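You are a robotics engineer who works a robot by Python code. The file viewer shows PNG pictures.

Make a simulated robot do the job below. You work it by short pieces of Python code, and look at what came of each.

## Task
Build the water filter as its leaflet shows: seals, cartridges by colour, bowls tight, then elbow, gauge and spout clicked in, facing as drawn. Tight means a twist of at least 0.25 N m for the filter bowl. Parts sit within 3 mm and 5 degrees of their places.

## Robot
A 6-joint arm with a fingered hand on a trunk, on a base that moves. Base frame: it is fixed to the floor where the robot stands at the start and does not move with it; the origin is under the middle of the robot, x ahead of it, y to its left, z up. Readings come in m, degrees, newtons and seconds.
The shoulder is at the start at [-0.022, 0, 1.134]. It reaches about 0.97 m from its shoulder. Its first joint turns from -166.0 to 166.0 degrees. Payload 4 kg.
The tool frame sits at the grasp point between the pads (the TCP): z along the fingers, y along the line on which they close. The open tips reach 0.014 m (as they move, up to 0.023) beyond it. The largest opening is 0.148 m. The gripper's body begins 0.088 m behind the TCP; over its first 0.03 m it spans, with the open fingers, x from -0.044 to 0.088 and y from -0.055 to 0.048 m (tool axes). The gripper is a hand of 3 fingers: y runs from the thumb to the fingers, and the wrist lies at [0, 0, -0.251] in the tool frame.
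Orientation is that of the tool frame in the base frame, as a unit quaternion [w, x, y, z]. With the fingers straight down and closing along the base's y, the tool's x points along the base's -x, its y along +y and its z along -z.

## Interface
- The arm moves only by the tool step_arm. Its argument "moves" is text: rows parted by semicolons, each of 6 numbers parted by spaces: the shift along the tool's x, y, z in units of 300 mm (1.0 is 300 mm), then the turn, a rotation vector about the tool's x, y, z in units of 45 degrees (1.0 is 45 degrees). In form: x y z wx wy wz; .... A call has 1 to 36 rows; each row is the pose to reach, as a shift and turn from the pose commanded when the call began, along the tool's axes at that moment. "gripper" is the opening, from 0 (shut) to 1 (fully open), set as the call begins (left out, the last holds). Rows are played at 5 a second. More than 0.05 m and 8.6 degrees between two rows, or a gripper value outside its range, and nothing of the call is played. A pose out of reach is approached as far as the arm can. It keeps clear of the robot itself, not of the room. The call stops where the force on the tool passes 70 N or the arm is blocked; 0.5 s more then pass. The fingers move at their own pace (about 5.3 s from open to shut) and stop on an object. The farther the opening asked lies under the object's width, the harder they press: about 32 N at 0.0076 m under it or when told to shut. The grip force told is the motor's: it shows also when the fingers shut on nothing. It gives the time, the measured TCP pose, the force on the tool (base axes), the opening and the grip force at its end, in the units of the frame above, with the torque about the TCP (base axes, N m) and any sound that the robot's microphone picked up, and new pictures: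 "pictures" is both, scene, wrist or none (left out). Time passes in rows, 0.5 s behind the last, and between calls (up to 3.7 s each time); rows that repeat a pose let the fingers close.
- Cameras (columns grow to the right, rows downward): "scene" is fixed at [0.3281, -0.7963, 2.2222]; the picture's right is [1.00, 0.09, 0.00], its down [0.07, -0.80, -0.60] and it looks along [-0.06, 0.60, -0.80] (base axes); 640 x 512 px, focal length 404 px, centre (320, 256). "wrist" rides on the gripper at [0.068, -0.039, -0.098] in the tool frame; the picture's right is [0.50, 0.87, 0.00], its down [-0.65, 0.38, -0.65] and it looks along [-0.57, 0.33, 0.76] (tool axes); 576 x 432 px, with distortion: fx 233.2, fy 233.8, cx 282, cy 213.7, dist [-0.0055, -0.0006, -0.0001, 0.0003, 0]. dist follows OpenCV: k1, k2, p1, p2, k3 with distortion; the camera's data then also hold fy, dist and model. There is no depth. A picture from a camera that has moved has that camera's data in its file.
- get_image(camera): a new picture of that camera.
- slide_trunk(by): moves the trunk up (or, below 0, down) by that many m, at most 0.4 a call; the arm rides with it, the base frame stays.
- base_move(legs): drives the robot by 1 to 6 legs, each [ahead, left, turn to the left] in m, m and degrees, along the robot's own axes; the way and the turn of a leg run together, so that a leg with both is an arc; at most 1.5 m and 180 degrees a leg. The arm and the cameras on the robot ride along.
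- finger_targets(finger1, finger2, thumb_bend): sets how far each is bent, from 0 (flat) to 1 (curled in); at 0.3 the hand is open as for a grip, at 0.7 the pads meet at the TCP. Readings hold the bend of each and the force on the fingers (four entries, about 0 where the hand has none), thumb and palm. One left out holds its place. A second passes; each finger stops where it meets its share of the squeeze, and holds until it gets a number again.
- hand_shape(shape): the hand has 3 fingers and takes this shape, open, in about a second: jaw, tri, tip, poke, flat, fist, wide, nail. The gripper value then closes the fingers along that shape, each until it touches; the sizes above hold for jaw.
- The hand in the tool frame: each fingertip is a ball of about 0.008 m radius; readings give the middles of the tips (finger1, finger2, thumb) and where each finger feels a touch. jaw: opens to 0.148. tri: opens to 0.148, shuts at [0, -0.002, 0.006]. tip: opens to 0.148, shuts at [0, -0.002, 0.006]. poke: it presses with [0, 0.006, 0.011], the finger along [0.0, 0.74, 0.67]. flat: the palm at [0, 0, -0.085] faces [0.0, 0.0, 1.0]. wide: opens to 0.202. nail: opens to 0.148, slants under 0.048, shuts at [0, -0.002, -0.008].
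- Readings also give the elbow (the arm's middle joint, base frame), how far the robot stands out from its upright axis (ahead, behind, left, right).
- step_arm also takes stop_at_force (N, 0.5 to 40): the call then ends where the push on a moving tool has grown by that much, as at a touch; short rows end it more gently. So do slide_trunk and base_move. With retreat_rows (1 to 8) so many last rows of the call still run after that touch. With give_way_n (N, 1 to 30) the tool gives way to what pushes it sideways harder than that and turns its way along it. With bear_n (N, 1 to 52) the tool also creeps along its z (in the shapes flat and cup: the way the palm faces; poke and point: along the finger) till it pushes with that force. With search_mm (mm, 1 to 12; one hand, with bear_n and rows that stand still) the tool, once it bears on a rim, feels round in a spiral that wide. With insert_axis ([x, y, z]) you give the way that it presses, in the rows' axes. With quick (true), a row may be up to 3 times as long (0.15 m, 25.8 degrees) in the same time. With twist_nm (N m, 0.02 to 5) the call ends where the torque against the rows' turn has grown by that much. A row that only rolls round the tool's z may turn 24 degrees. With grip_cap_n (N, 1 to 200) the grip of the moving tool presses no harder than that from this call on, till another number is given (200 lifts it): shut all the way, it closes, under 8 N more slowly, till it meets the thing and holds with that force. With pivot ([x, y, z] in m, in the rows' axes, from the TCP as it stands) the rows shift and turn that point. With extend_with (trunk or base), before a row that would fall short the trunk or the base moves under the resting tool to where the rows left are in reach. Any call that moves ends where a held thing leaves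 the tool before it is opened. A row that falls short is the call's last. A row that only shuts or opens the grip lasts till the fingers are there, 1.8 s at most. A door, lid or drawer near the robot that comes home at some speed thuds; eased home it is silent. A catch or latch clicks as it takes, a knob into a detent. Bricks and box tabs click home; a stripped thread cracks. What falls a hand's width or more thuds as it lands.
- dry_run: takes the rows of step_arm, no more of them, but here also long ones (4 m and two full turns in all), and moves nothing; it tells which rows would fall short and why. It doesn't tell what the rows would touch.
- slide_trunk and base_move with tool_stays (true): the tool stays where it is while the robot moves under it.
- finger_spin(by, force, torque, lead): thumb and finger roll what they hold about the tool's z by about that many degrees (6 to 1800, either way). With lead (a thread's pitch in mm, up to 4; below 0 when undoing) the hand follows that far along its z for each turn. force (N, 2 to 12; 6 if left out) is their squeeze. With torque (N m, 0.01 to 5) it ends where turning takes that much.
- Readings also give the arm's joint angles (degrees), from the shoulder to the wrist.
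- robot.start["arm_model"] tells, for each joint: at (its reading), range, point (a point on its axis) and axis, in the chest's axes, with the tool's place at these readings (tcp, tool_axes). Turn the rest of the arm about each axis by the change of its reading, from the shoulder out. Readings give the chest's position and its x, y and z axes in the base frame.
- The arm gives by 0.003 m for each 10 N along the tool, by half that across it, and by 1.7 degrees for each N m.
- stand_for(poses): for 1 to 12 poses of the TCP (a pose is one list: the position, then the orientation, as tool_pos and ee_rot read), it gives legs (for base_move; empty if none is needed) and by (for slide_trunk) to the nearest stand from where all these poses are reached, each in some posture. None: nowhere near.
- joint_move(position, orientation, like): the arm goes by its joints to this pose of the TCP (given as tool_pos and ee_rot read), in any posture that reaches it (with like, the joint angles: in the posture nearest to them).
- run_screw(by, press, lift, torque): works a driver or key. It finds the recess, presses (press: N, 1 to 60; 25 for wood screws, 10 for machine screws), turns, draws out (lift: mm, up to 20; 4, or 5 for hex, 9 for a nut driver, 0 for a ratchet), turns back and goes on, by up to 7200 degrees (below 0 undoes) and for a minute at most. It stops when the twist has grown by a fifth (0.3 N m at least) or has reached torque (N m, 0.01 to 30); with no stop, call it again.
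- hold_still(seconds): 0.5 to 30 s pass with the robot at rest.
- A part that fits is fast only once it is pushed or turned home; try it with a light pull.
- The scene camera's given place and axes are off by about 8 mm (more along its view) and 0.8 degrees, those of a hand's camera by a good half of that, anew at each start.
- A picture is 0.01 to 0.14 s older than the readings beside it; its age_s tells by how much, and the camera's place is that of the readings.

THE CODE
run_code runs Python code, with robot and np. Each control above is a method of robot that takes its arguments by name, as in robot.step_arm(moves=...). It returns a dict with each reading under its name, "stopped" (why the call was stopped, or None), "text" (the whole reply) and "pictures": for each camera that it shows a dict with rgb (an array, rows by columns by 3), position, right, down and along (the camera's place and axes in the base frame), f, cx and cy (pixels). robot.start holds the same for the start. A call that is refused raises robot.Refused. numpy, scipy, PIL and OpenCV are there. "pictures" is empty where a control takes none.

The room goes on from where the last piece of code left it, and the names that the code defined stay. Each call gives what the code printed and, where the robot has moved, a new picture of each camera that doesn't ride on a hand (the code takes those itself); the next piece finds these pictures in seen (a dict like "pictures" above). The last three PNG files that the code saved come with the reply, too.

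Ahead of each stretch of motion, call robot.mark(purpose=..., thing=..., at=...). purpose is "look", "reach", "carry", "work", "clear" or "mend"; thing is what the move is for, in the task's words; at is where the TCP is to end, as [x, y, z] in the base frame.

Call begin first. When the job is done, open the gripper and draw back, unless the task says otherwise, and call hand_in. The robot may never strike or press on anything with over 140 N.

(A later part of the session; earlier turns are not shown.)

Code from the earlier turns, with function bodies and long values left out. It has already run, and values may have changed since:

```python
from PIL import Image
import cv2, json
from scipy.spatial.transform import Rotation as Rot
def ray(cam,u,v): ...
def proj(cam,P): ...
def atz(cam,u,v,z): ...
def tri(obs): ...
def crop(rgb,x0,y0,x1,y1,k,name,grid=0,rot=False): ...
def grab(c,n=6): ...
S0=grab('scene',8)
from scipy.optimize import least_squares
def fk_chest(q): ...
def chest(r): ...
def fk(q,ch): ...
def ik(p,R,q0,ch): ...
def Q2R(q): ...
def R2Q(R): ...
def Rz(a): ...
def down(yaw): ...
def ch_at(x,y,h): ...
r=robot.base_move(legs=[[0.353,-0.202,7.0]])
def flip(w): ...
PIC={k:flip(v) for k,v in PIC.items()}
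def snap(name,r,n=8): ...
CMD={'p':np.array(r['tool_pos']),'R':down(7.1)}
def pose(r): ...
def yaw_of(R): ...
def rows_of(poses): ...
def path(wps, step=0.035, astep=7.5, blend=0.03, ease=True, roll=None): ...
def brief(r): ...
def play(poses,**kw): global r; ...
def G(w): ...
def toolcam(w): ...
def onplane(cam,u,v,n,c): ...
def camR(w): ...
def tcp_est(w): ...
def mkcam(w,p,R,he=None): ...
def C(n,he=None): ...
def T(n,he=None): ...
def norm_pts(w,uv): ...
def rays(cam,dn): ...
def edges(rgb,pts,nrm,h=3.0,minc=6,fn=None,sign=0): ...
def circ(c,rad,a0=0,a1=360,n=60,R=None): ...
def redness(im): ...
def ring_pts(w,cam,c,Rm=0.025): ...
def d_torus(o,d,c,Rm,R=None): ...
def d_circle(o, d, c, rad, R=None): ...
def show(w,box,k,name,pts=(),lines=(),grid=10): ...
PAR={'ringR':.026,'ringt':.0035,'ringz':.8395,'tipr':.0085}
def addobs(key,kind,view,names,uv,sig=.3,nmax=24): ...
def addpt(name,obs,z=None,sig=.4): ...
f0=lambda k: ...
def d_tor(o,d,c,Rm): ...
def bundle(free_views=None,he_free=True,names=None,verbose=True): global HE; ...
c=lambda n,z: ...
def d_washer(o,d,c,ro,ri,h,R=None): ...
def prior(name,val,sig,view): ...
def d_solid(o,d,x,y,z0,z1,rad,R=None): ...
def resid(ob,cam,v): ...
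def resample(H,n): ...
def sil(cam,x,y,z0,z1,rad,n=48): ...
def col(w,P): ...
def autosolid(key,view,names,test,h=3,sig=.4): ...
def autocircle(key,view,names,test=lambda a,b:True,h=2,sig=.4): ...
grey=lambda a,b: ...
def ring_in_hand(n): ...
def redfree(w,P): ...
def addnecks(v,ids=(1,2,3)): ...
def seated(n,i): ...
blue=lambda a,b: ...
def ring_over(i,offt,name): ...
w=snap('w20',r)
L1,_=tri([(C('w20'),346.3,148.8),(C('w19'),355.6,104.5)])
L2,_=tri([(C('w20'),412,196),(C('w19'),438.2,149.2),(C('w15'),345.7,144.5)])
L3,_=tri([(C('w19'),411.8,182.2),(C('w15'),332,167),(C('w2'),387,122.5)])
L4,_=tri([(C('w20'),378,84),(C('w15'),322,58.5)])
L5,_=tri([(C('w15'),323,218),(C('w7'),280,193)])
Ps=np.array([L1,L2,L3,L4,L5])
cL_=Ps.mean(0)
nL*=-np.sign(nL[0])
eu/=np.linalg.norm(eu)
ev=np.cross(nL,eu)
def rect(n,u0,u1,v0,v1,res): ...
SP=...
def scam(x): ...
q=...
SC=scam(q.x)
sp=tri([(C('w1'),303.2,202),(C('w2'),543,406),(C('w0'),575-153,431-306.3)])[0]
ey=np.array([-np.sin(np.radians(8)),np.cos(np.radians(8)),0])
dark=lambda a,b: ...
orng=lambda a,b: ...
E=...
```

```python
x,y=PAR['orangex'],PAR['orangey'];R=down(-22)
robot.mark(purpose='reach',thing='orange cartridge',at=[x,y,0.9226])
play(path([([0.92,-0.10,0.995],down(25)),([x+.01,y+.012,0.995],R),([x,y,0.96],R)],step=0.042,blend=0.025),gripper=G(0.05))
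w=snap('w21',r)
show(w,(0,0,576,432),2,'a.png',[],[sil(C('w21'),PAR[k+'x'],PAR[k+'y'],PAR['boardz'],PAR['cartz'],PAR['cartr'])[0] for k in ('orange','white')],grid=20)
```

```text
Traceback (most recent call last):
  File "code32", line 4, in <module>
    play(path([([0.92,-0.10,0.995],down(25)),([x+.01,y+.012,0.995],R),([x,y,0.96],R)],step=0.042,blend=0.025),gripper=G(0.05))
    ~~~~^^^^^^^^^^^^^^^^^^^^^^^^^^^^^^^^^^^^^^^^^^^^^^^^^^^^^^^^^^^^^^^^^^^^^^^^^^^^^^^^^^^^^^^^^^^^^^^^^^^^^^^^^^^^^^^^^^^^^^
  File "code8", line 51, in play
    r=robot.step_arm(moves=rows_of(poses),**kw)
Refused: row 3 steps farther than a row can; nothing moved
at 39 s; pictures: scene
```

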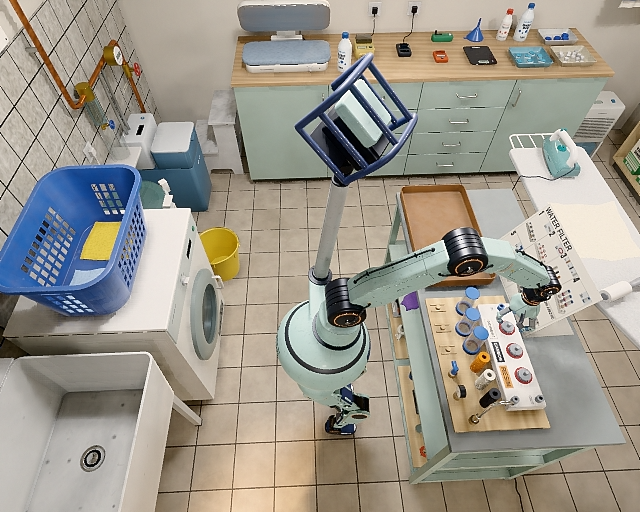

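```python
_path=path
def path(wps,roll=8.2,**k): return _path(wps,roll=roll,**k)
play(path([([0.92,-0.10,0.995],down(22)),([x+.01,y+.012,0.995],down(-19)),([x,y,0.96],R)],step=0.042,blend=0.025),gripper=G(0.05))
w=snap('w21',r)
show(w,(0,0,576,432),2,'a.png',[],[sil(C('w21'),PAR[k+'x'],PAR[k+'y'],PAR['boardz'],PAR['cartz'],PAR['cartr'])[0] for k in ('orange','white')],grid=20)
```

```text
t 41.6 stop None | p [ 0.8128 -0.2257  0.9602] err [-0.0015 -0.0003  0.0002] yaw -21.8 z [0.0043 0.0012] | F [0.1, -0.1, 0.0] M [0.03, 0.02, -0.02] | w 0.0489 gf 0.0 [0.0, 0.1, 0.1, 0.0, 0.1, 0.0] | q [13.0, 22.0, 0.0, 109.3, 2.5, 41.7, -75.7]
    fingertips: [[0.028, 0.0157, 0.0063], [-0.0285, 0.0169, 0.005], [-0.0002, -0.0329, 0.006]]
    joints allow a turn about the tool's z of: [240.0, -90.0]
w21 cam in tool [ 0.0698 -0.0392 -0.0965] [-0.5669  0.3248  0.757 ] fk-tcp [-0.0008 -0.0015 -0.0009]
at 42 s; pictures: scene, a.png
```

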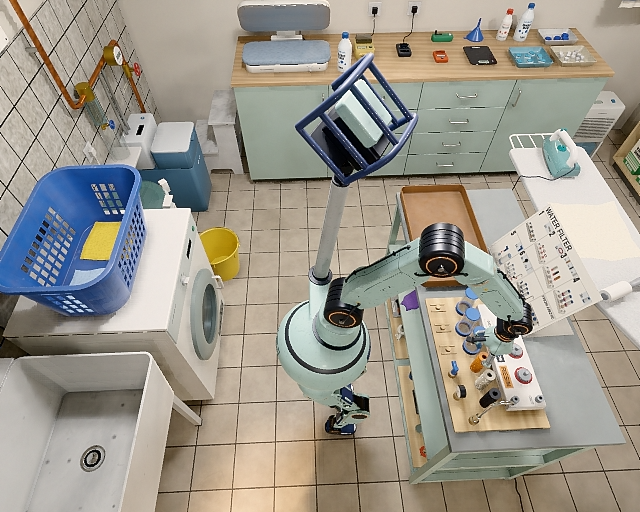

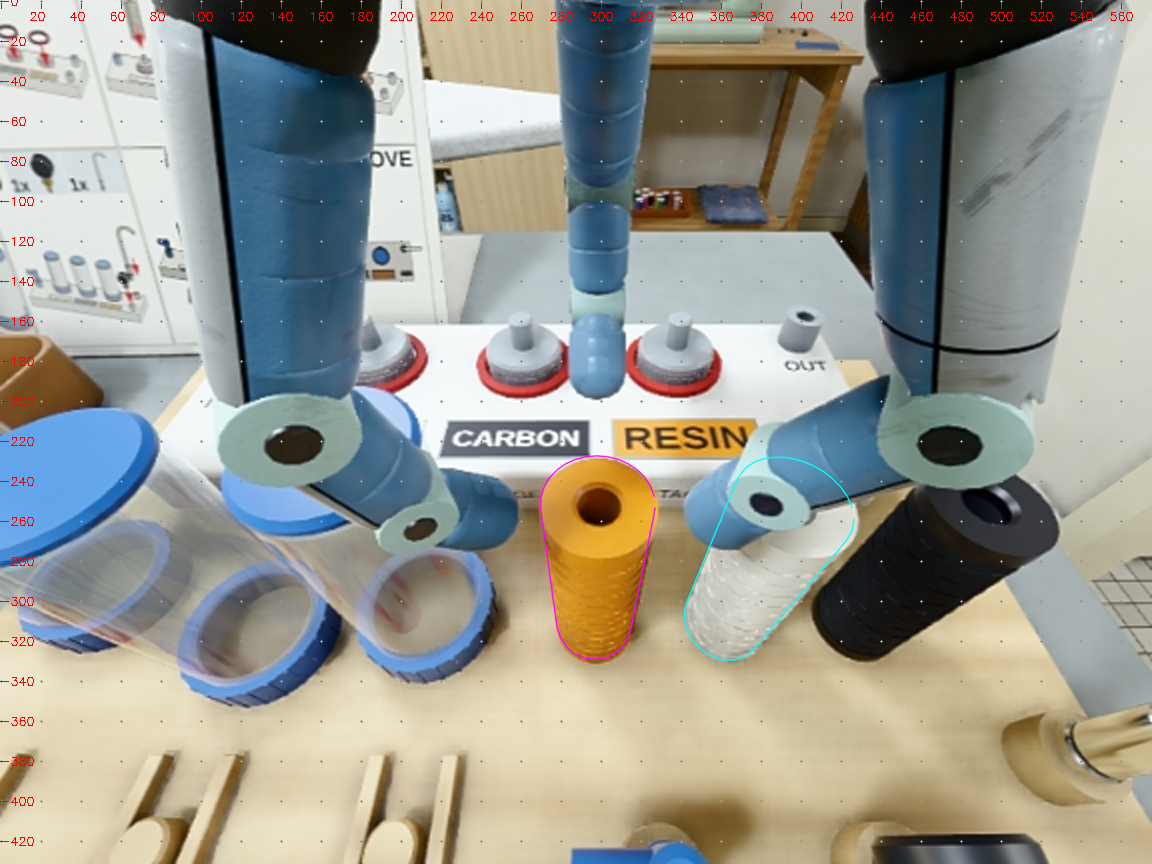

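```python
autosolid('blk','w21',['blackx','blacky','boardz','cartz','cartr'],dark);autosolid('org','w21',['orangex','orangey','boardz','cartz','cartr'],orng)
for i in (2,3): autosolid(f'col{i}','w21',[f'bowl{i}x',f'bowl{i}y','boardz','colz','colr'],blue)
addpt('out',{'w21':(403,157.7)},'sockz')
bundle(['w21'],False)
play(path([([x+.0005,y+.0003,0.9226],R)],step=0.025))
w=snap('w22',r)
assert abs(r['wrist_force'][2])<2.5 and max(r['finger forces'])<.5
play([(CMD['p'],R)]*3,gripper=0,grip_cap_n=14)
w=snap('w23',r)
show(w,(120,100,480,340),3,'a.png',[],[sil(C('w23'),PAR[k+'x'],PAR[k+'y'],PAR['boardz'],PAR['cartz'],PAR['cartr'])[0] for k in ('orange','white')],grid=20)
```

```text
w21 dp [ 1.6  1.1 -0.7] [-0.12 -0.12 -0.  ] p [ 0.8135 -0.2249  0.9594]

worst [(2.7, 'bowl3x', 'w21'), (1.0, 'outx', 'w21'), (0.6, 'orangex', 'w21'), (0.3, 'blackx', 'w21')]
t 42.6 stop None | p [ 0.8146 -0.2241  0.9232] err [-0.0002  0.001   0.0006] yaw -21.8 z [0.0043 0.0012] | F [0.4, 0.7, -1.3] M [0.03, -0.04, 0.0] | w 0.0489 gf 0.1 [0.1, 0.0, 0.0, 0.1, 0.0, 0.1] | q [12.6, 26.0, 0.0, 110.0, 2.6, 36.9, -75.6]
    fingertips: [[0.028, 0.0157, 0.0063], [-0.0285, 0.0169, 0.005], [-0.0002, -0.0329, 0.006]]
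    joints allow a turn about the tool's z of: [240.0, -90.0]
w22 cam in tool [ 0.0685 -0.0385 -0.0979] [-0.567   0.3239  0.7573] fk-tcp [-0.0008 -0.0012 -0.0001]
t 44.1 stop None | p [ 0.8144 -0.2242  0.9231] err [-0.0004  0.0009  0.0005] yaw -21.8 z [ 0.0039 -0.0008] | F [0.0, -0.1, 0.9] M [0.01, 0.02, -0.01] | w 0.031 gf 9.8 [9.1, 8.1, 0.1, 0.1, 9.1, 0.0] | q [12.6, 26.0, 0.0, 110.0, 2.6, 36.8, -75.6]
    mean force: [-0.03, -0.13, 0.33]
    fingertips: [[0.0197, 0.012, 0.0066], [-0.0201, 0.0106, 0.0058], [0.0, -0.0234, 0.0059]]
    touch: [[0.0147, 0.0089, 0.0061], [-0.016, 0.0076, 0.0062], [0.0003, -0.0186, 0.0045]]
    joints allow a turn about the tool's z of: [240.0, -90.0]
w23 cam in tool [ 0.0686 -0.0387 -0.0978] [-0.5669  0.3252  0.7568] fk-tcp [-0.0001 -0.0013  0.    ]
at 44 s; pictures: scene, a.png
```

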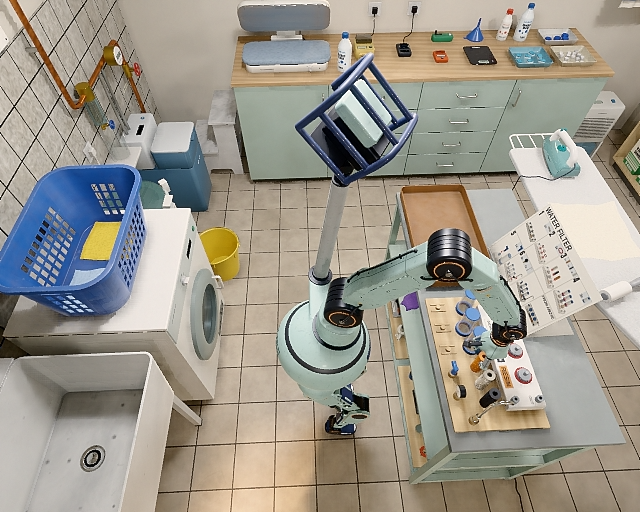

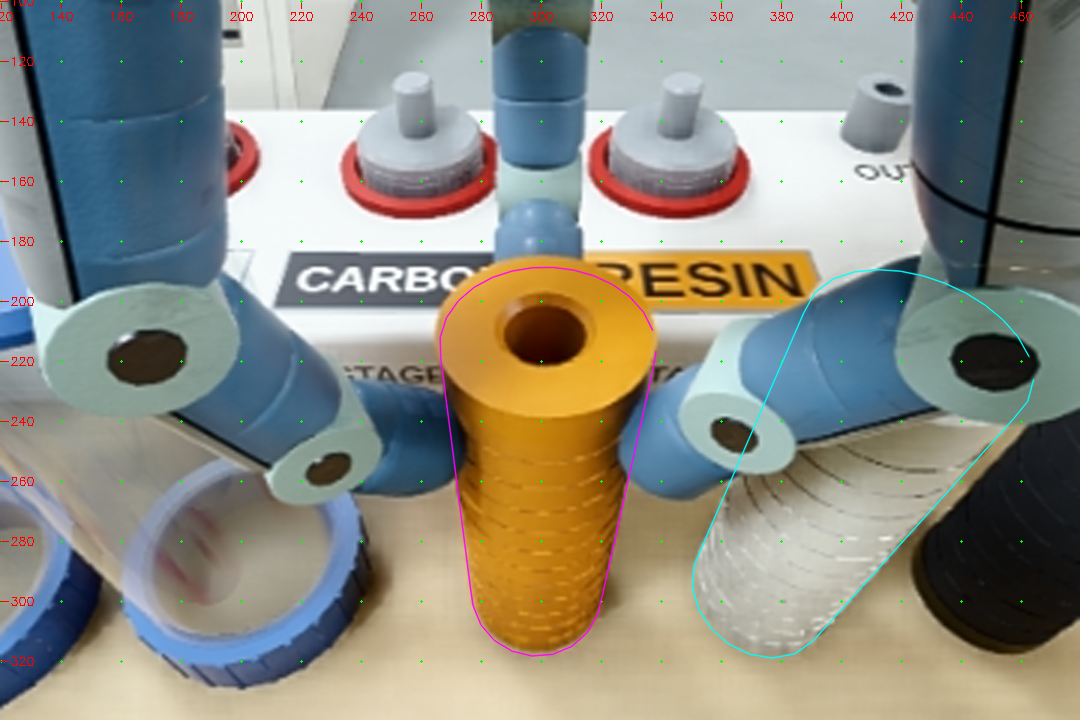

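```python
n=c('n3','neckz');a=CMD['p'].copy()
robot.mark(purpose='carry',thing='orange cartridge',at=[n[0],n[1],0.975])
play(path([(np.r_[a[:2],1.02],R),(np.r_[n[:2],1.02],R),(np.r_[n[:2],1.002],R)],step=0.036,blend=0.03))
w=snap('w24',r)
def silR(cam,c0,Rm,h,rad,n=64):
    uv=proj(cam,np.vstack([circ(c0,rad,R=Rm),circ(c0+Rm[:,2]*h,rad,R=Rm)]));return resample(cv2.convexHull(uv.astype(np.float32))[:,0].astype(float),n)
def tipc(rr):
    t=np.array(rr['fingertips']);return np.linalg.solve(2*(t[1:,:2]-t[0,:2]),(t[1:,:2]**2).sum(1)-(t[0,:2]**2).sum())
def cyl_in_hand(n,test,ztop=-.009,h=.1003,rad=.0176):
    w=PIC[n];cam=T(n);tc_=tipc(w['r']);x=np.r_[tc_,ztop,0,0];RM=lambda x:Rot.from_rotvec([x[3],x[4],0]).as_matrix()
    for hh in (4,2,1.5):
        P,N=silR(cam,x[:3],RM(x),h,rad);E,ok=edges(w['rgb'],P,N,hh);ok&=test(col(w,E-1.5*N),col(w,E+2*N));o,d=rays(cam,norm_pts(w,E[ok]))
        q=least_squares(lambda x:d_solid(o,d,x[0],x[1],x[2],x[2]+h,rad,RM(x))*1e3,x,loss='soft_l1',f_scale=.15,x_scale=1e-3);x=q.x
    b=x[:3]+RM(x)[:,2]*h;print('tips',tc_,'top',x[:3],'bottom',b,'tilt',np.degrees(x[3:]),ok.sum(),np.std(q.fun))
    return x[:3],b,E[ok],silR(cam,x[:3],RM(x),h,rad)[0]
orng2=lambda a,b:(a[:,2]<.45*a[:,0])&(a[:,1]>.4*a[:,0])&~((b[:,2]>b[:,0]+15))
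top,b,E,S=cyl_in_hand('w24',orng2)
show(w,(120,150,480,350),4,'a.png',[E],[S]+[sil(C('w24'),PAR[f'n{i}x'],PAR[f'n{i}y'],PAR['topz'],PAR['neckz'],PAR['neckr'])[0] for i in (2,3)],grid=20)
```

```text
t 46.6 stop None | p [ 0.9573 -0.254   1.0014] err [ 0.0001 -0.0002 -0.0006] yaw -21.8 z [ 0.002  -0.0004] | F [0.1, 0.3, -1.5] M [0.01, 0.05, -0.01] | w 0.0314 gf 14.0 [12.8, 11.1, 0.0, 0.0, 13.9, 0.1] | q [14.2, 38.3, 0.0, 70.9, 2.0, 63.7, -76.0]
    fingertips: [[0.0202, 0.0111, 0.0055], [-0.0197, 0.011, 0.0046], [0.0, -0.0234, 0.0059]]
    touch: [[0.0136, 0.0088, 0.0061], [-0.0157, 0.0073, 0.0053], [0.0011, -0.0195, 0.0064]]
    joints allow a turn about the tool's z of: [240.0, -90.0]
w24 cam in tool [ 0.0681 -0.0368 -0.0966] [-0.5669  0.3275  0.7558] fk-tcp [-0.      0.0006  0.    ]
tips [ 0.0003 -0.0004] top [-0.0008 -0.0005 -0.0101] bottom [-0.0018 -0.0007  0.0901] tilt [ 0.0729 -0.5667] 45 0.33031087571889833
at 47 s; pictures: scene, a.png
```

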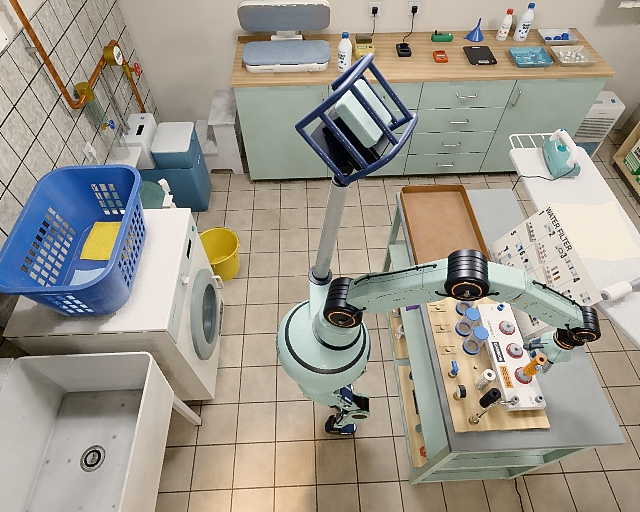

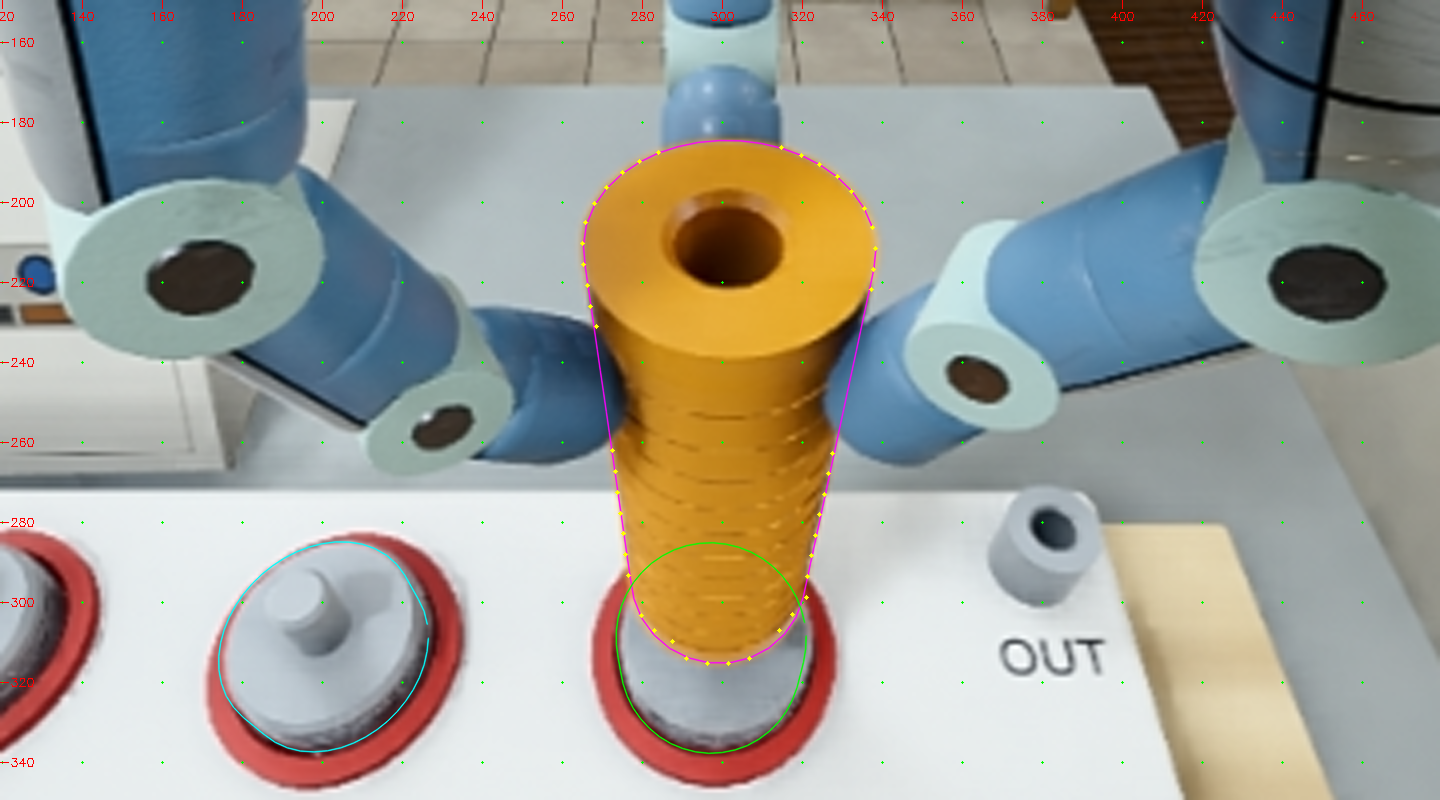

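```python
for i in (1,2,3): PAR[f's{i}x'],PAR[f's{i}y']=PAR[f'n{i}x'],PAR[f'n{i}y']
PAR.update(sz=.8735,sr=.0284,sockr=.011,holer=.0055)
redw=lambda a,b:(redness(a)>45)&(np.ptp(b,axis=1)<30)&(b.mean(1)>150)
def addseals(v,ids=(1,2,3),h=3): return [autosolid(f'seal{i}',v,[f's{i}x',f's{i}y','topz','sz','sr'],redw,h=h) for i in ids]
def blob(v,P,rad=.007):
    # centroid of the dark hole near P
    w=PIC[v];cam=C(v);k=4;m=np.zeros((432*k,576*k),np.uint8);cv2.fillPoly(m,[((proj(cam,circ(P,rad+.002))+.5)*k).astype(np.int32)],1)
    g=cv2.resize(w['rgb'].astype(np.float32).mean(2),None,fx=k,fy=k);vals=g[m>0];t=.35*vals.min()+.65*np.percentile(vals,75)
    yy,xx=np.nonzero((g<t)&(m>0));return ((xx.mean()+.5)/k-.5,(yy.mean()+.5)/k-.5)
for v,ids in {'w10':(3,),'w13':(3,),'w15':(2,3),'w18':(2,),'w20':(1,2),'w21':(2,3),'w23':(2,3),'w24':(1,2,3)}.items(): print(v,[len(e) for e in addseals(v,ids)])
for v in ('w10','w13','w15','w18','w20'): autosolid('insock',v,['inx','iny','topz','sockz','sockr'],blue)
PAR['sockr2']=.011
for v in ('w7','w24'): autosolid('outsock',v,['outx','outy','topz','sockz','sockr2'],grey)
addpt('out',{'w24':(382.8,281.0),'w23':(416.3,129.2)},'sockz')
addpt('n2',{'w24':(193,298.3),'w23':(257,126.3),'w15':(301.5,251)},'pegz',.6)
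addpt('n3',{'w23':(347.5,126.5),'w10':(287.3,261.5),'w8':(287.6,216.3)},'pegz',.6)
addpt('n1',{'w20':(300.3,250.5),'w15':(243.8,173.3),'w18':(301.6,213)},'pegz',.6)
import time;t0=time.time();bundle();print(time.time()-t0)
top,b,E,S=cyl_in_hand('w24',orng2);pp,RR=PIC['w24']['pose'];print('bottom-peg',pp+RR@b-c('n3','pegz'),'top',pp+RR@top-c('n3','pegz'))
```

```text
w10 [42]
w13 [17]
w15 [37, 24]
w18 [8]
w20 [37, 23]
w21 [25, 28]
w23 [29, 32]
w24 [33, 39, 35]
HE mm [0.2701 2.9701 3.9011] deg [0.139  0.1014 0.099 ] sd [0.2873 0.2434 0.4109] [0.0519 0.0595 0.0605]
w0 dp [0.1 0.3 0.4] [ 0.1  -0.18  0.1 ] p [ 0.203  -0.3693  1.086 ]
w1 dp [-0.   0.9  0.3] [ 0.03 -0.03  0.07] p [ 0.6111 -0.5196  1.086 ]
w10 dp [ 0.1 -0.3  0.1] [-0.04 -0.09 -0.02] p [ 0.9644 -0.2553  0.9403]
w13 dp [ 0.8 -0.5  0.3] [ 0.05  0.02 -0.02] p [ 0.9451 -0.1683  0.896 ]
w15 dp [ 0.   0.2 -0.1] [-0.03  0.01 -0.02] p [ 0.9431 -0.166   0.9308]
w18 dp [ 0.2 -0.9  0.3] [0.03 0.03 0.03] p [ 0.9313 -0.0805  0.897 ]
w2 dp [-1.  -0.4  0.4] [-0.19 -0.01 -0.07] p [ 0.6901 -0.2582  0.9947]
w20 dp [-0.8 -0.3 -0.7] [0.04 0.04 0.04] p [ 0.9314 -0.0798  0.931 ]
w21 dp [ 1.5  0.7 -0.5] [-0.11 -0.13 -0.01] p [ 0.8133 -0.2252  0.9596]
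w23 dp [-0.3  0.4 -0.4] [-0.02  0.01  0.09] p [ 0.8138 -0.224   0.9232]
w24 dp [-0.2  1.1  0.1] [ 0.04 -0.01 -0.02] p [ 0.9575 -0.2522  1.0016]
w3 dp [-0.2 -0.3  1.1] [-0.12  0.09 -0.02] p [ 0.7217 -0.1716  0.9169]
w4 dp [-0.3 -0.8 -0.3] [-0.06  0.11 -0.  ] p [ 0.7261 -0.1667  0.8464]
w7 dp [ 0.5  0.3 -0.3] [ 0.   -0.04 -0.01] p [ 0.9644 -0.2442  0.9505]
w8 dp [-0.1 -0.3 -0.1] [0.05 0.02 0.01] p [ 0.9632 -0.2553  0.8975]
blackx 0.8313(0.4), blacky -0.3443(0.3), boardz 0.8314(0.4), bowl1x 0.7971(0.4), bowl1y 0.0040(0.5), bowl2x 0.8129(0.4), bowl2y -0.0658(0.4), bowl3x 0.8069(0.3), bowl3y -0.1499(0.3), bowlz 0.9551(0.4), cLx 0.6563(0.8), cLy 0.0384(1.3), cRx 0.7241(1.3), cRy -0.4453(1.1), capr 0.0248(0.2), capz0 0.9504(0.4), cartr 0.0176(0.0), cartz 0.9317(0.4), colr 0.0289(0.1), colz 0.8493(0.4), gx 0.9108(1.4), gy -0.3412(1.1), inx 0.9215(0.4), iny -0.0009(0.6), n1x 0.9327(0.3), n1y -0.0799(0.4), n2x 0.9450(0.3), n2y -0.1668(0.4), n3x 0.9571(0.3), n3y -0.2540(0.4), neckr 0.0213(0.1), neckz 0.8842(0.4), orangex 0.8140(0.3), orangey -0.2256(0.3), outx 0.9899(0.4), outy -0.3297(0.4), pegz 0.9036(0.4), ring1x 0.7012(0.4), ring1y 0.0008(0.8), ring2x 0.7132(0.4), ring2y -0.0830(0.6), ring3x 0.7252(0.3), ring3y -0.1670(0.4), ringh 0.0034(0.1), ringri 0.0225(0.1), ringro 0.0286(0.1), ringz 0.8408(0.5), s1x 0.9331(0.3), s1y -0.0797(0.4), s2x 0.9446(0.3), s2y -0.1665(0.3), s3x 0.9574(0.3), s3y -0.2533(0.3), sockr 0.0107(0.1), sockr2 0.0109(0.1), sockz 0.8901(0.4), sr 0.0283(0.1), sz 0.8742(0.4), topz 0.8699(0.4), whitex 0.8219(1.1), whitey -0.2850(0.9), tipr 0.0081(0.2)
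worst [(2.6, 'bowl3x', 'w21'), (1.7, 'bowl3x', 'w2'), (1.5, 'ring2x', 'w4'), (1.4, 'ring3x', 'w4'), (1.3, 'outx', 'w24')]
11.086723327636719
tips [ 0.0003 -0.0004] top [-0.0005 -0.0006 -0.0103] bottom [-0.0014 -0.0007  0.09  ] tilt [ 0.0492 -0.5115] 45 0.32231206633248694
bottom-peg [0.0015 0.0007 0.008 ] top [0.0005 0.001  0.1083]
at 47 s; pictures: none, as the robot has not moved
```

```python
p=CMD['p']+[-0.0012,-0.0006,0]
play([(np.r_[p[:2],z],R) for z in (.999,.995,.991,.986,.981,.977,.9735)],stop_at_force=4)
w=snap('w25',r);crop(w['rgb'],200,170,400,340,5,'a.png',10)
```

```text
t 48.7 stop stopped in row 7: the force on the tool changed by as much as was asked; the commanded pose now lies on the row's line, as far along as the tool got | p [ 0.9561 -0.2539  0.9759] err [0.0001 0.0005 0.0024] yaw -21.8 z [0.0043 0.0012] | F [1.3, 0.3, 1.2] M [0.01, -0.01, 0.02] | w 0.0313 gf 13.8 [13.5, 11.5, 0.0, 0.1, 14.5, 0.0] | q [14.2, 39.7, 0.0, 72.8, 2.0, 60.5, -76.1]
    fingertips: [[0.0202, 0.0111, 0.0055], [-0.0197, 0.011, 0.0046], [0.0, -0.0234, 0.0059]]
    touch: [[0.0149, 0.0087, 0.0056], [-0.0161, 0.0079, 0.0055], [0.0009, -0.0191, 0.0061]]
    joints allow a turn about the tool's z of: [240.0, -90.0]
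    stopped in row 7: the force on the tool changed by as much as was asked; the commanded pose now lies on the row's line, as far along as the tool got
w25 cam in tool [ 0.0691 -0.0381 -0.0972] [-0.5658  0.3253  0.7576] fk-tcp [-0.0012 -0.0003 -0.0003]
at 49 s; pictures: scene, a.png
```

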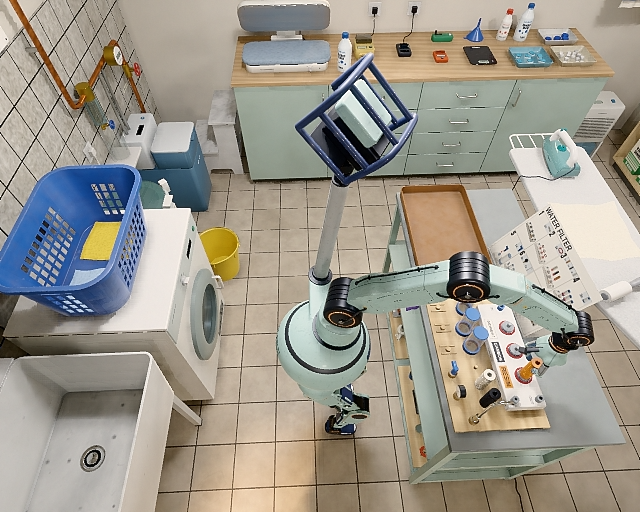

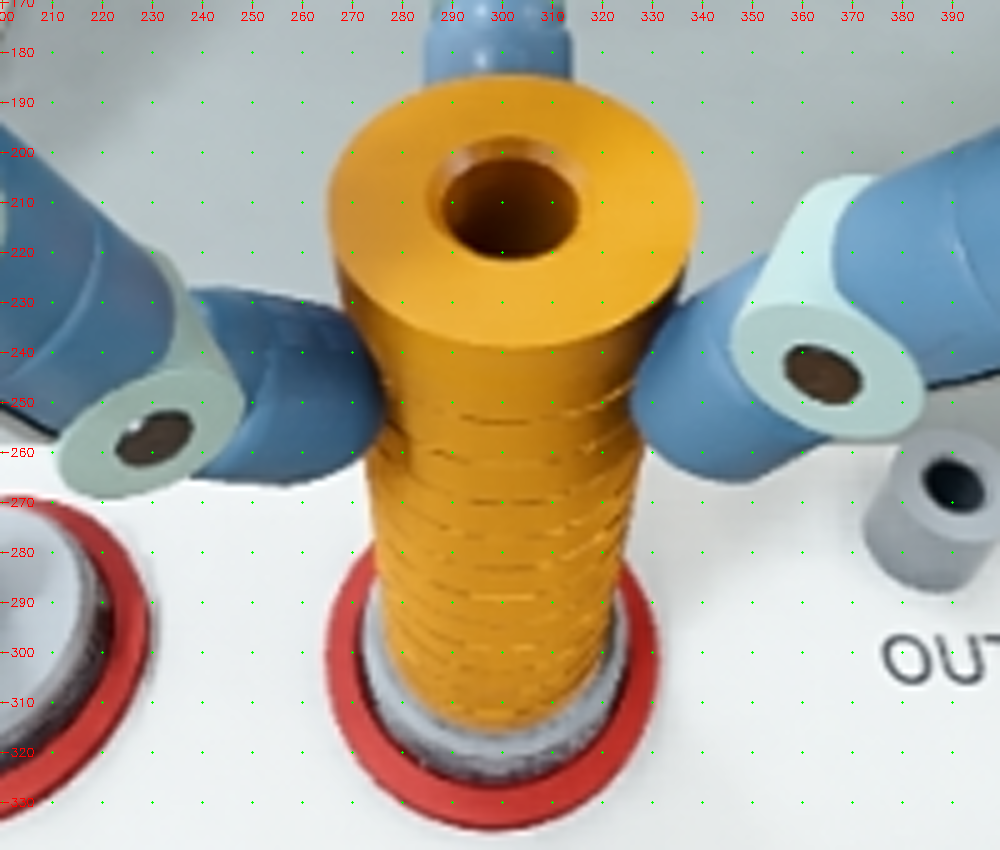

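```python
CMD['p'][2]=0.975;a=CMD['p'].copy()
robot.mark(purpose='clear',thing='orange cartridge',at=[a[0],a[1],1.02])
play([(a,R)],gripper=G(0.05))
x,y=0.8226,-0.2850;R=down(-82)
robot.mark(purpose='reach',thing='white cartridge',at=[x,y,0.9226])
play(path([(np.r_[a[:2],1.025],down(-28)),([x+.06,y+.015,1.025],down(-57)),([x,y,0.985],down(-79)),([x,y,0.96],R)],step=0.04,blend=0.018))
w=snap('w26',r)
show(w,(0,0,576,432),2,'a.png',[],[sil(C('w26'),PAR[k+'x'],PAR[k+'y'],PAR['boardz'],PAR['cartz'],PAR['cartr'])[0] for k in ('black','white')],grid=20)
```

```text
t 49.7 stop None | p [ 0.9561 -0.2539  0.9756] err [0.0001 0.0005 0.0006] yaw -21.8 z [0.0043 0.0012] | F [-1.5, 0.4, 0.7] M [0.02, -0.02, -0.01] | w 0.0496 gf 0.0 [0.1, 0.0, 0.0, 0.1, 0.1, 0.0] | q [14.2, 39.7, 0.0, 72.9, 2.0, 60.4, -76.1]
    mean force: [0.38, 0.04, 0.64]
    fingertips: [[0.0292, 0.0159, 0.0055], [-0.0286, 0.0165, 0.0059], [-0.0004, -0.0337, 0.0058]]
    joints allow a turn about the tool's z of: [240.0, -90.0]
t 52.2 stop None | p [ 0.8208 -0.2847  0.9608] err [-0.0018  0.0003  0.0008] yaw -82.0 z [-0.0002  0.0028] | F [-0.4, -0.2, 0.4] M [-0.01, -0.01, 0.01] | w 0.0492 gf 0.0 [0.0, 0.0, 0.1, 0.1, 0.0, 0.0] | q [19.9, 24.1, 0.0, 105.5, 3.8, 43.7, -23.3]
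    fingertips: [[0.0292, 0.0159, 0.0055], [-0.0291, 0.0159, 0.006], [-0.0004, -0.0337, 0.0058]]
    joints allow a turn about the tool's z of: [190.0, -150.0]
w26 cam in tool [ 0.0688 -0.0389 -0.097 ] [-0.5667  0.3287  0.7556] fk-tcp [ 0.0001 -0.0006  0.0002]
at 52 s; pictures: scene, a.png
```

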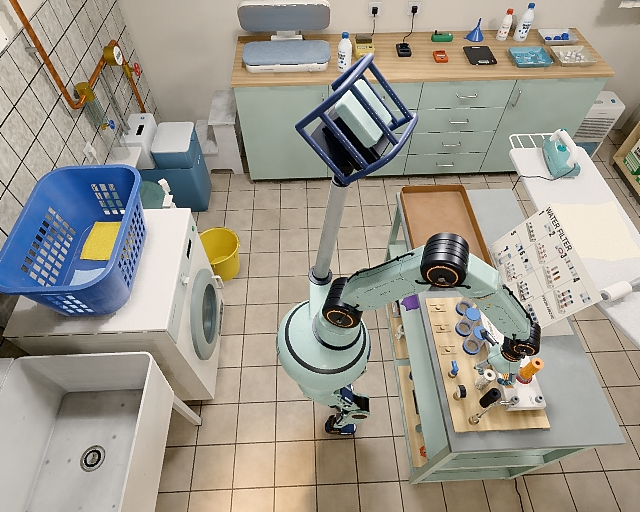

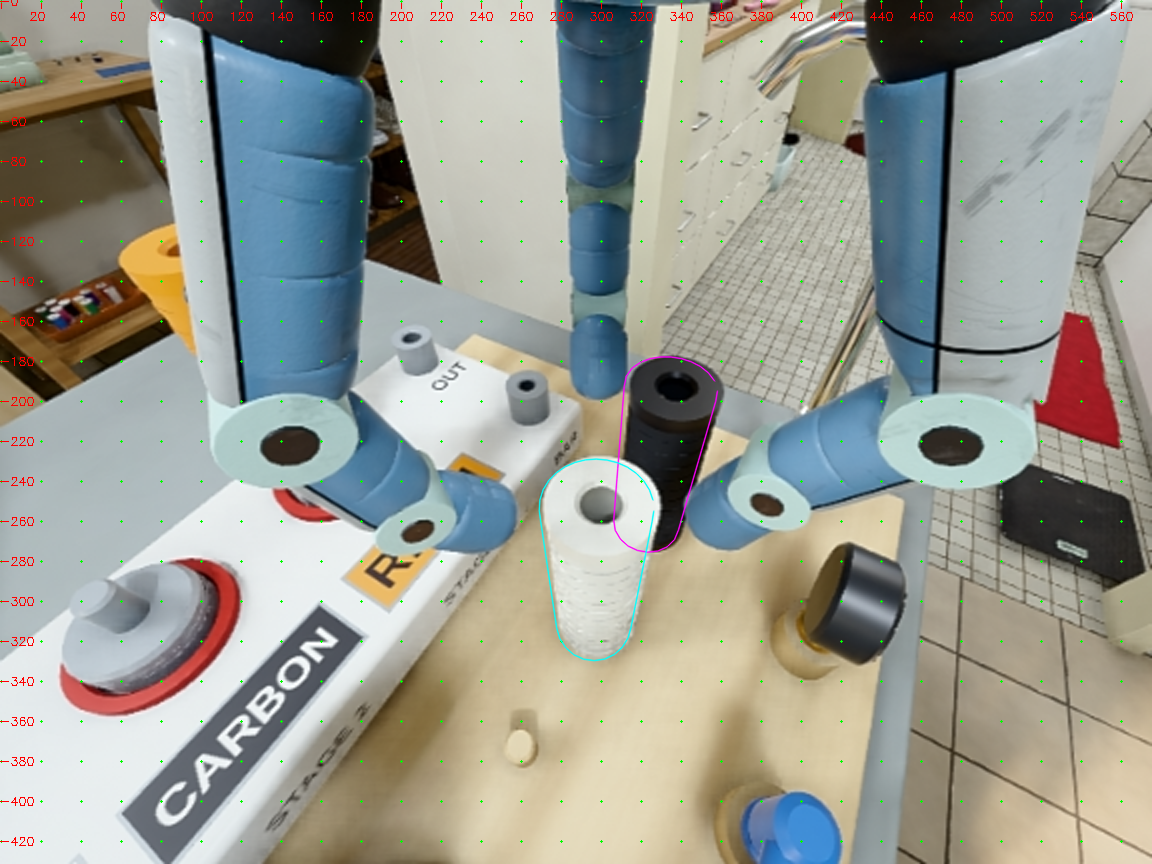

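```python
play(path([([x-.0006,y-.0002,0.9226],R)],step=0.025))
w=snap('w27',r);crop(w['rgb'],0,0,576,432,2,'b.png',20)
assert abs(r['wrist_force'][2])<2.5 and max(r['finger forces'])<.5
play([(CMD['p'],R)]*3,gripper=0)
assert .028<r['grip_width']<.035
n=c('n1','neckz');a=CMD['p'].copy()
robot.mark(purpose='carry',thing='white cartridge',at=[n[0],n[1],0.975])
play(path([(np.r_[a[:2],1.0],R),([.868,-.235,1.03],R),([.89,-.13,1.03],R),(np.r_[n[:2],1.022],R),(np.r_[n[:2],1.002],R)],step=0.038,blend=0.025))
w=snap('w28',r)
crop(w['rgb'],0,0,576,432,2,'c.png',20)
wht=lambda a,b:(a.mean(1)>110)&(np.ptp(a,axis=1)<40)&~((b[:,2]>b[:,0]+25))&(np.abs(a-b).max(1)>14)
top,b,E,S=cyl_in_hand('w28',wht)
addseals('w28',(1,2));bundle(['w28'],False);pp,RR=w['pose'];print('bottom-peg',pp+RR@b-c('n1','pegz'),'top',pp+RR@top-c('n1','pegz'))
show(w,(200,170,400,350),6,'a.png',[E],[S]+[sil(C('w28'),PAR[f'n{i}x'],PAR[f'n{i}y'],PAR['topz'],PAR['neckz'],PAR['neckr'])[0] for i in (1,2)],grid=20)
```

```text
t 53.1 stop None | p [ 0.8216 -0.283   0.9254] err [-0.0004  0.0022  0.0028] yaw -82.0 z [0.0011 0.0043] | F [0.6, -0.3, 0.3] M [0.01, 0.0, 0.0] | w 0.0492 gf 0.0 [0.0, 0.1, 0.0, 0.0, 0.1, 0.0] | q [19.6, 27.9, 0.0, 106.3, 4.1, 39.1, -23.5]
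    fingertips: [[0.0292, 0.0159, 0.0055], [-0.0291, 0.0159, 0.006], [-0.0004, -0.0337, 0.0058]]
    joints allow a turn about the tool's z of: [190.0, -150.0]
w27 cam in tool [ 0.0679 -0.039  -0.0959] [-0.5673  0.3256  0.7564] fk-tcp [ 0.0002 -0.0015 -0.0006]
t 54.6 stop None | p [ 0.8214 -0.2831  0.9254] err [-0.0006  0.0021  0.0028] yaw -82.0 z [0.0011 0.0043] | F [-0.1, 0.2, -0.3] M [0.01, 0.01, -0.02] | w 0.0311 gf 9.7 [7.9, 9.3, 0.0, 0.1, 9.3, 0.0] | q [19.6, 27.9, 0.0, 106.4, 4.0, 39.1, -23.5]
    mean force: [-0.1, 0.11, -0.03]
    fingertips: [[0.0176, 0.0097, 0.006], [-0.0219, 0.0127, 0.0056], [-0.0001, -0.0237, 0.0064]]
    touch: [[0.0127, 0.0094, 0.0061], [-0.0181, 0.0091, 0.0062], [-0.0006, -0.0179, 0.0063]]
    joints allow a turn about the tool's z of: [190.0, -150.0]
t 57.2 stop None | p [ 0.9348 -0.0792  1.0041] err [0.0021 0.0007 0.0021] yaw -82.0 z [-0.0002  0.0028] | F [-0.3, 0.4, -0.1] M [-0.03, -0.02, 0.02] | w 0.0309 gf 9.9 [7.5, 9.8, 0.1, 0.0, 9.3, 0.1] | q [-2.8, 35.2, 0.0, 76.1, -0.2, 61.6, 1.9]
    fingertips: [[0.018, 0.0104, 0.0056], [-0.0219, 0.0127, 0.0056], [-0.0001, -0.0237, 0.0064]]
    touch: [[0.0141, 0.0083, 0.0057], [-0.0182, 0.0098, 0.0069], [-0.0026, -0.0182, 0.0059]]
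    joints allow a turn about the tool's z of: [170.0, -170.0]
w28 cam in tool [ 0.0695 -0.0393 -0.0949] [-0.5672  0.3271  0.7559] fk-tcp [-0.0008  0.0008 -0.0013]
tips [-0.0026 -0.0005] top [-0.0029  0.0003 -0.0087] bottom [-0.002   0.0004  0.0916] tilt [-0.061   0.5425] 36 0.15440084062780815
w28 dp [0.6 1.7 0.2] [ 0.09 -0.05 -0.  ] p [ 0.9348 -0.0769  1.0034]

worst [(0.3, 's1x', 'w28')]
bottom-peg [0.0028 0.0015 0.0082] top [0.0028 0.0001 0.1085]
at 57 s; pictures: scene, b.png, c.png, a.png
```

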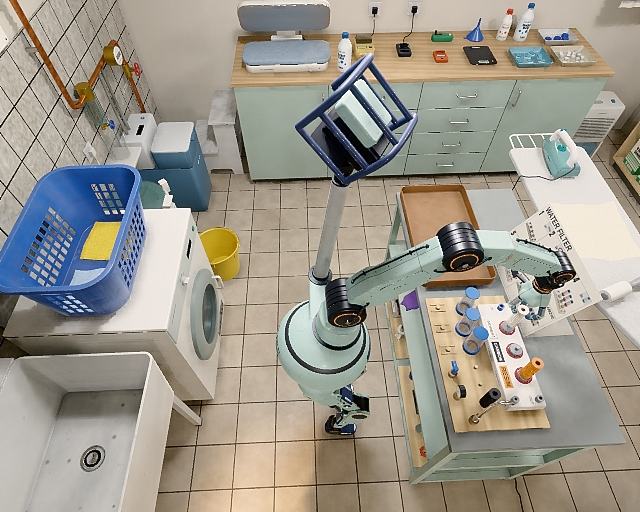

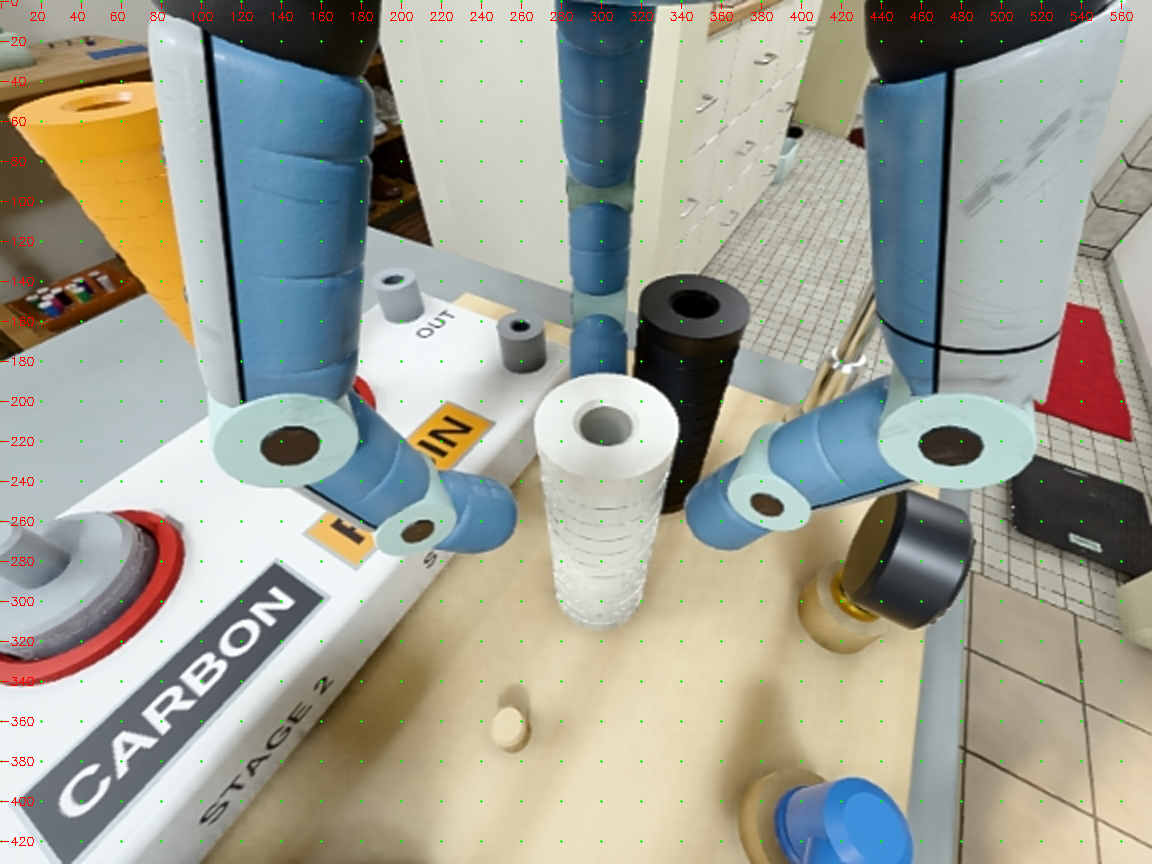

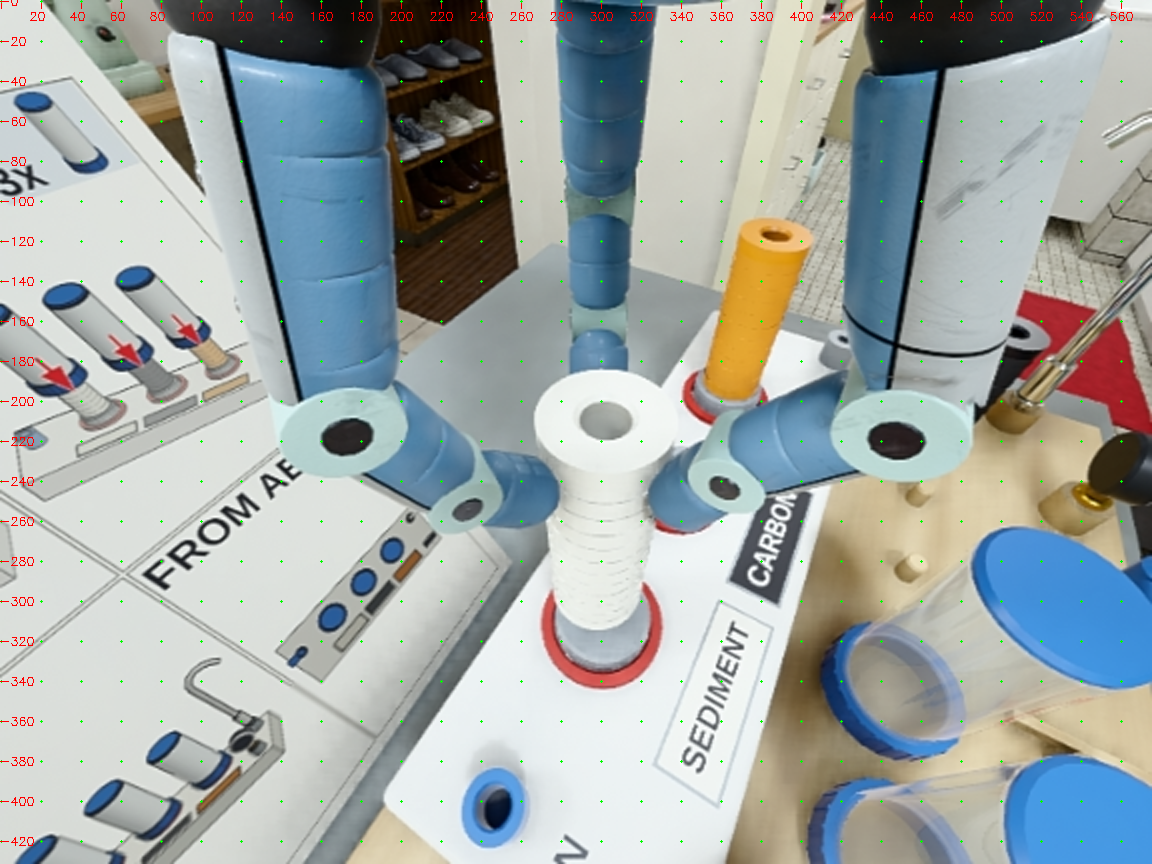

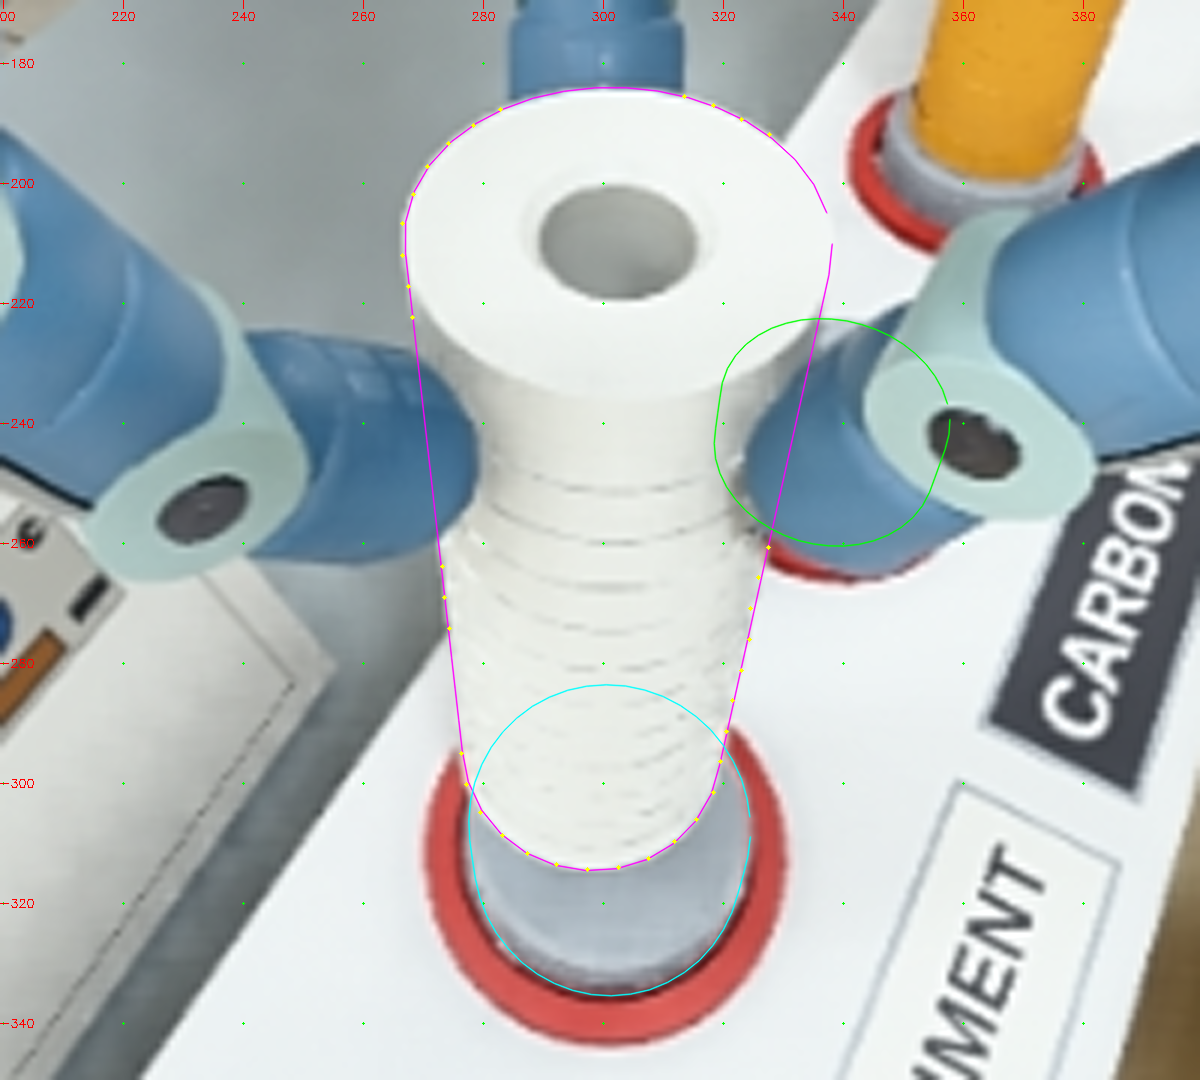

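```python
p=CMD['p']+[-0.0027,-0.0014,0]
play([(np.r_[p[:2],z],R) for z in (.999,.995,.991,.986,.981,.977,.9735)],stop_at_force=4)
w=snap('w29',r);crop(w['rgb'],200,170,400,340,5,'a.png',10)
crop(w['rgb'],0,220,230,432,6,'b.png')
print('spout tip',*tri([(C('w1'),325.7,120),(SC,512.5,403.7),(C('w26'),380.5,44),(C('w28'),553,70)]))
```

```text
t 59.4 stop stopped in row 7: the force on the tool changed by as much as was asked; the commanded pose now lies on the row's line, as far along as the tool got | p [ 0.9303 -0.0803  0.9792] err [0.0003 0.001  0.0057] yaw -82.0 z [0.0011 0.0043] | F [0.3, 0.3, 0.4] M [0.02, -0.04, 0.0] | w 0.0318 gf 11.8 [9.4, 11.6, 0.0, 0.0, 10.9, 0.1] | q [-2.6, 36.0, 0.0, 79.0, -0.2, 57.7, 1.8]
    fingertips: [[0.0183, 0.0096, 0.0049], [-0.0225, 0.0128, 0.006], [-0.0001, -0.0237, 0.0064]]
    touch: [[0.0137, 0.0091, 0.0061], [-0.0186, 0.0095, 0.005], [-0.0015, -0.0183, 0.0053]]
    joints allow a turn about the tool's z of: [170.0, -170.0]
    stopped in row 7: the force on the tool changed by as much as was asked; the commanded pose now lies on the row's line, as far along as the tool got
w29 cam in tool [ 0.0693 -0.0391 -0.0962] [-0.5665  0.3289  0.7555] fk-tcp [-0.0008 -0.0008 -0.0007]
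spout tip [ 0.844  -0.3999  1.0136] [0.0007, 0.0017, 0.0008, 0.0006]
at 59 s; pictures: scene, a.png, b.png
```

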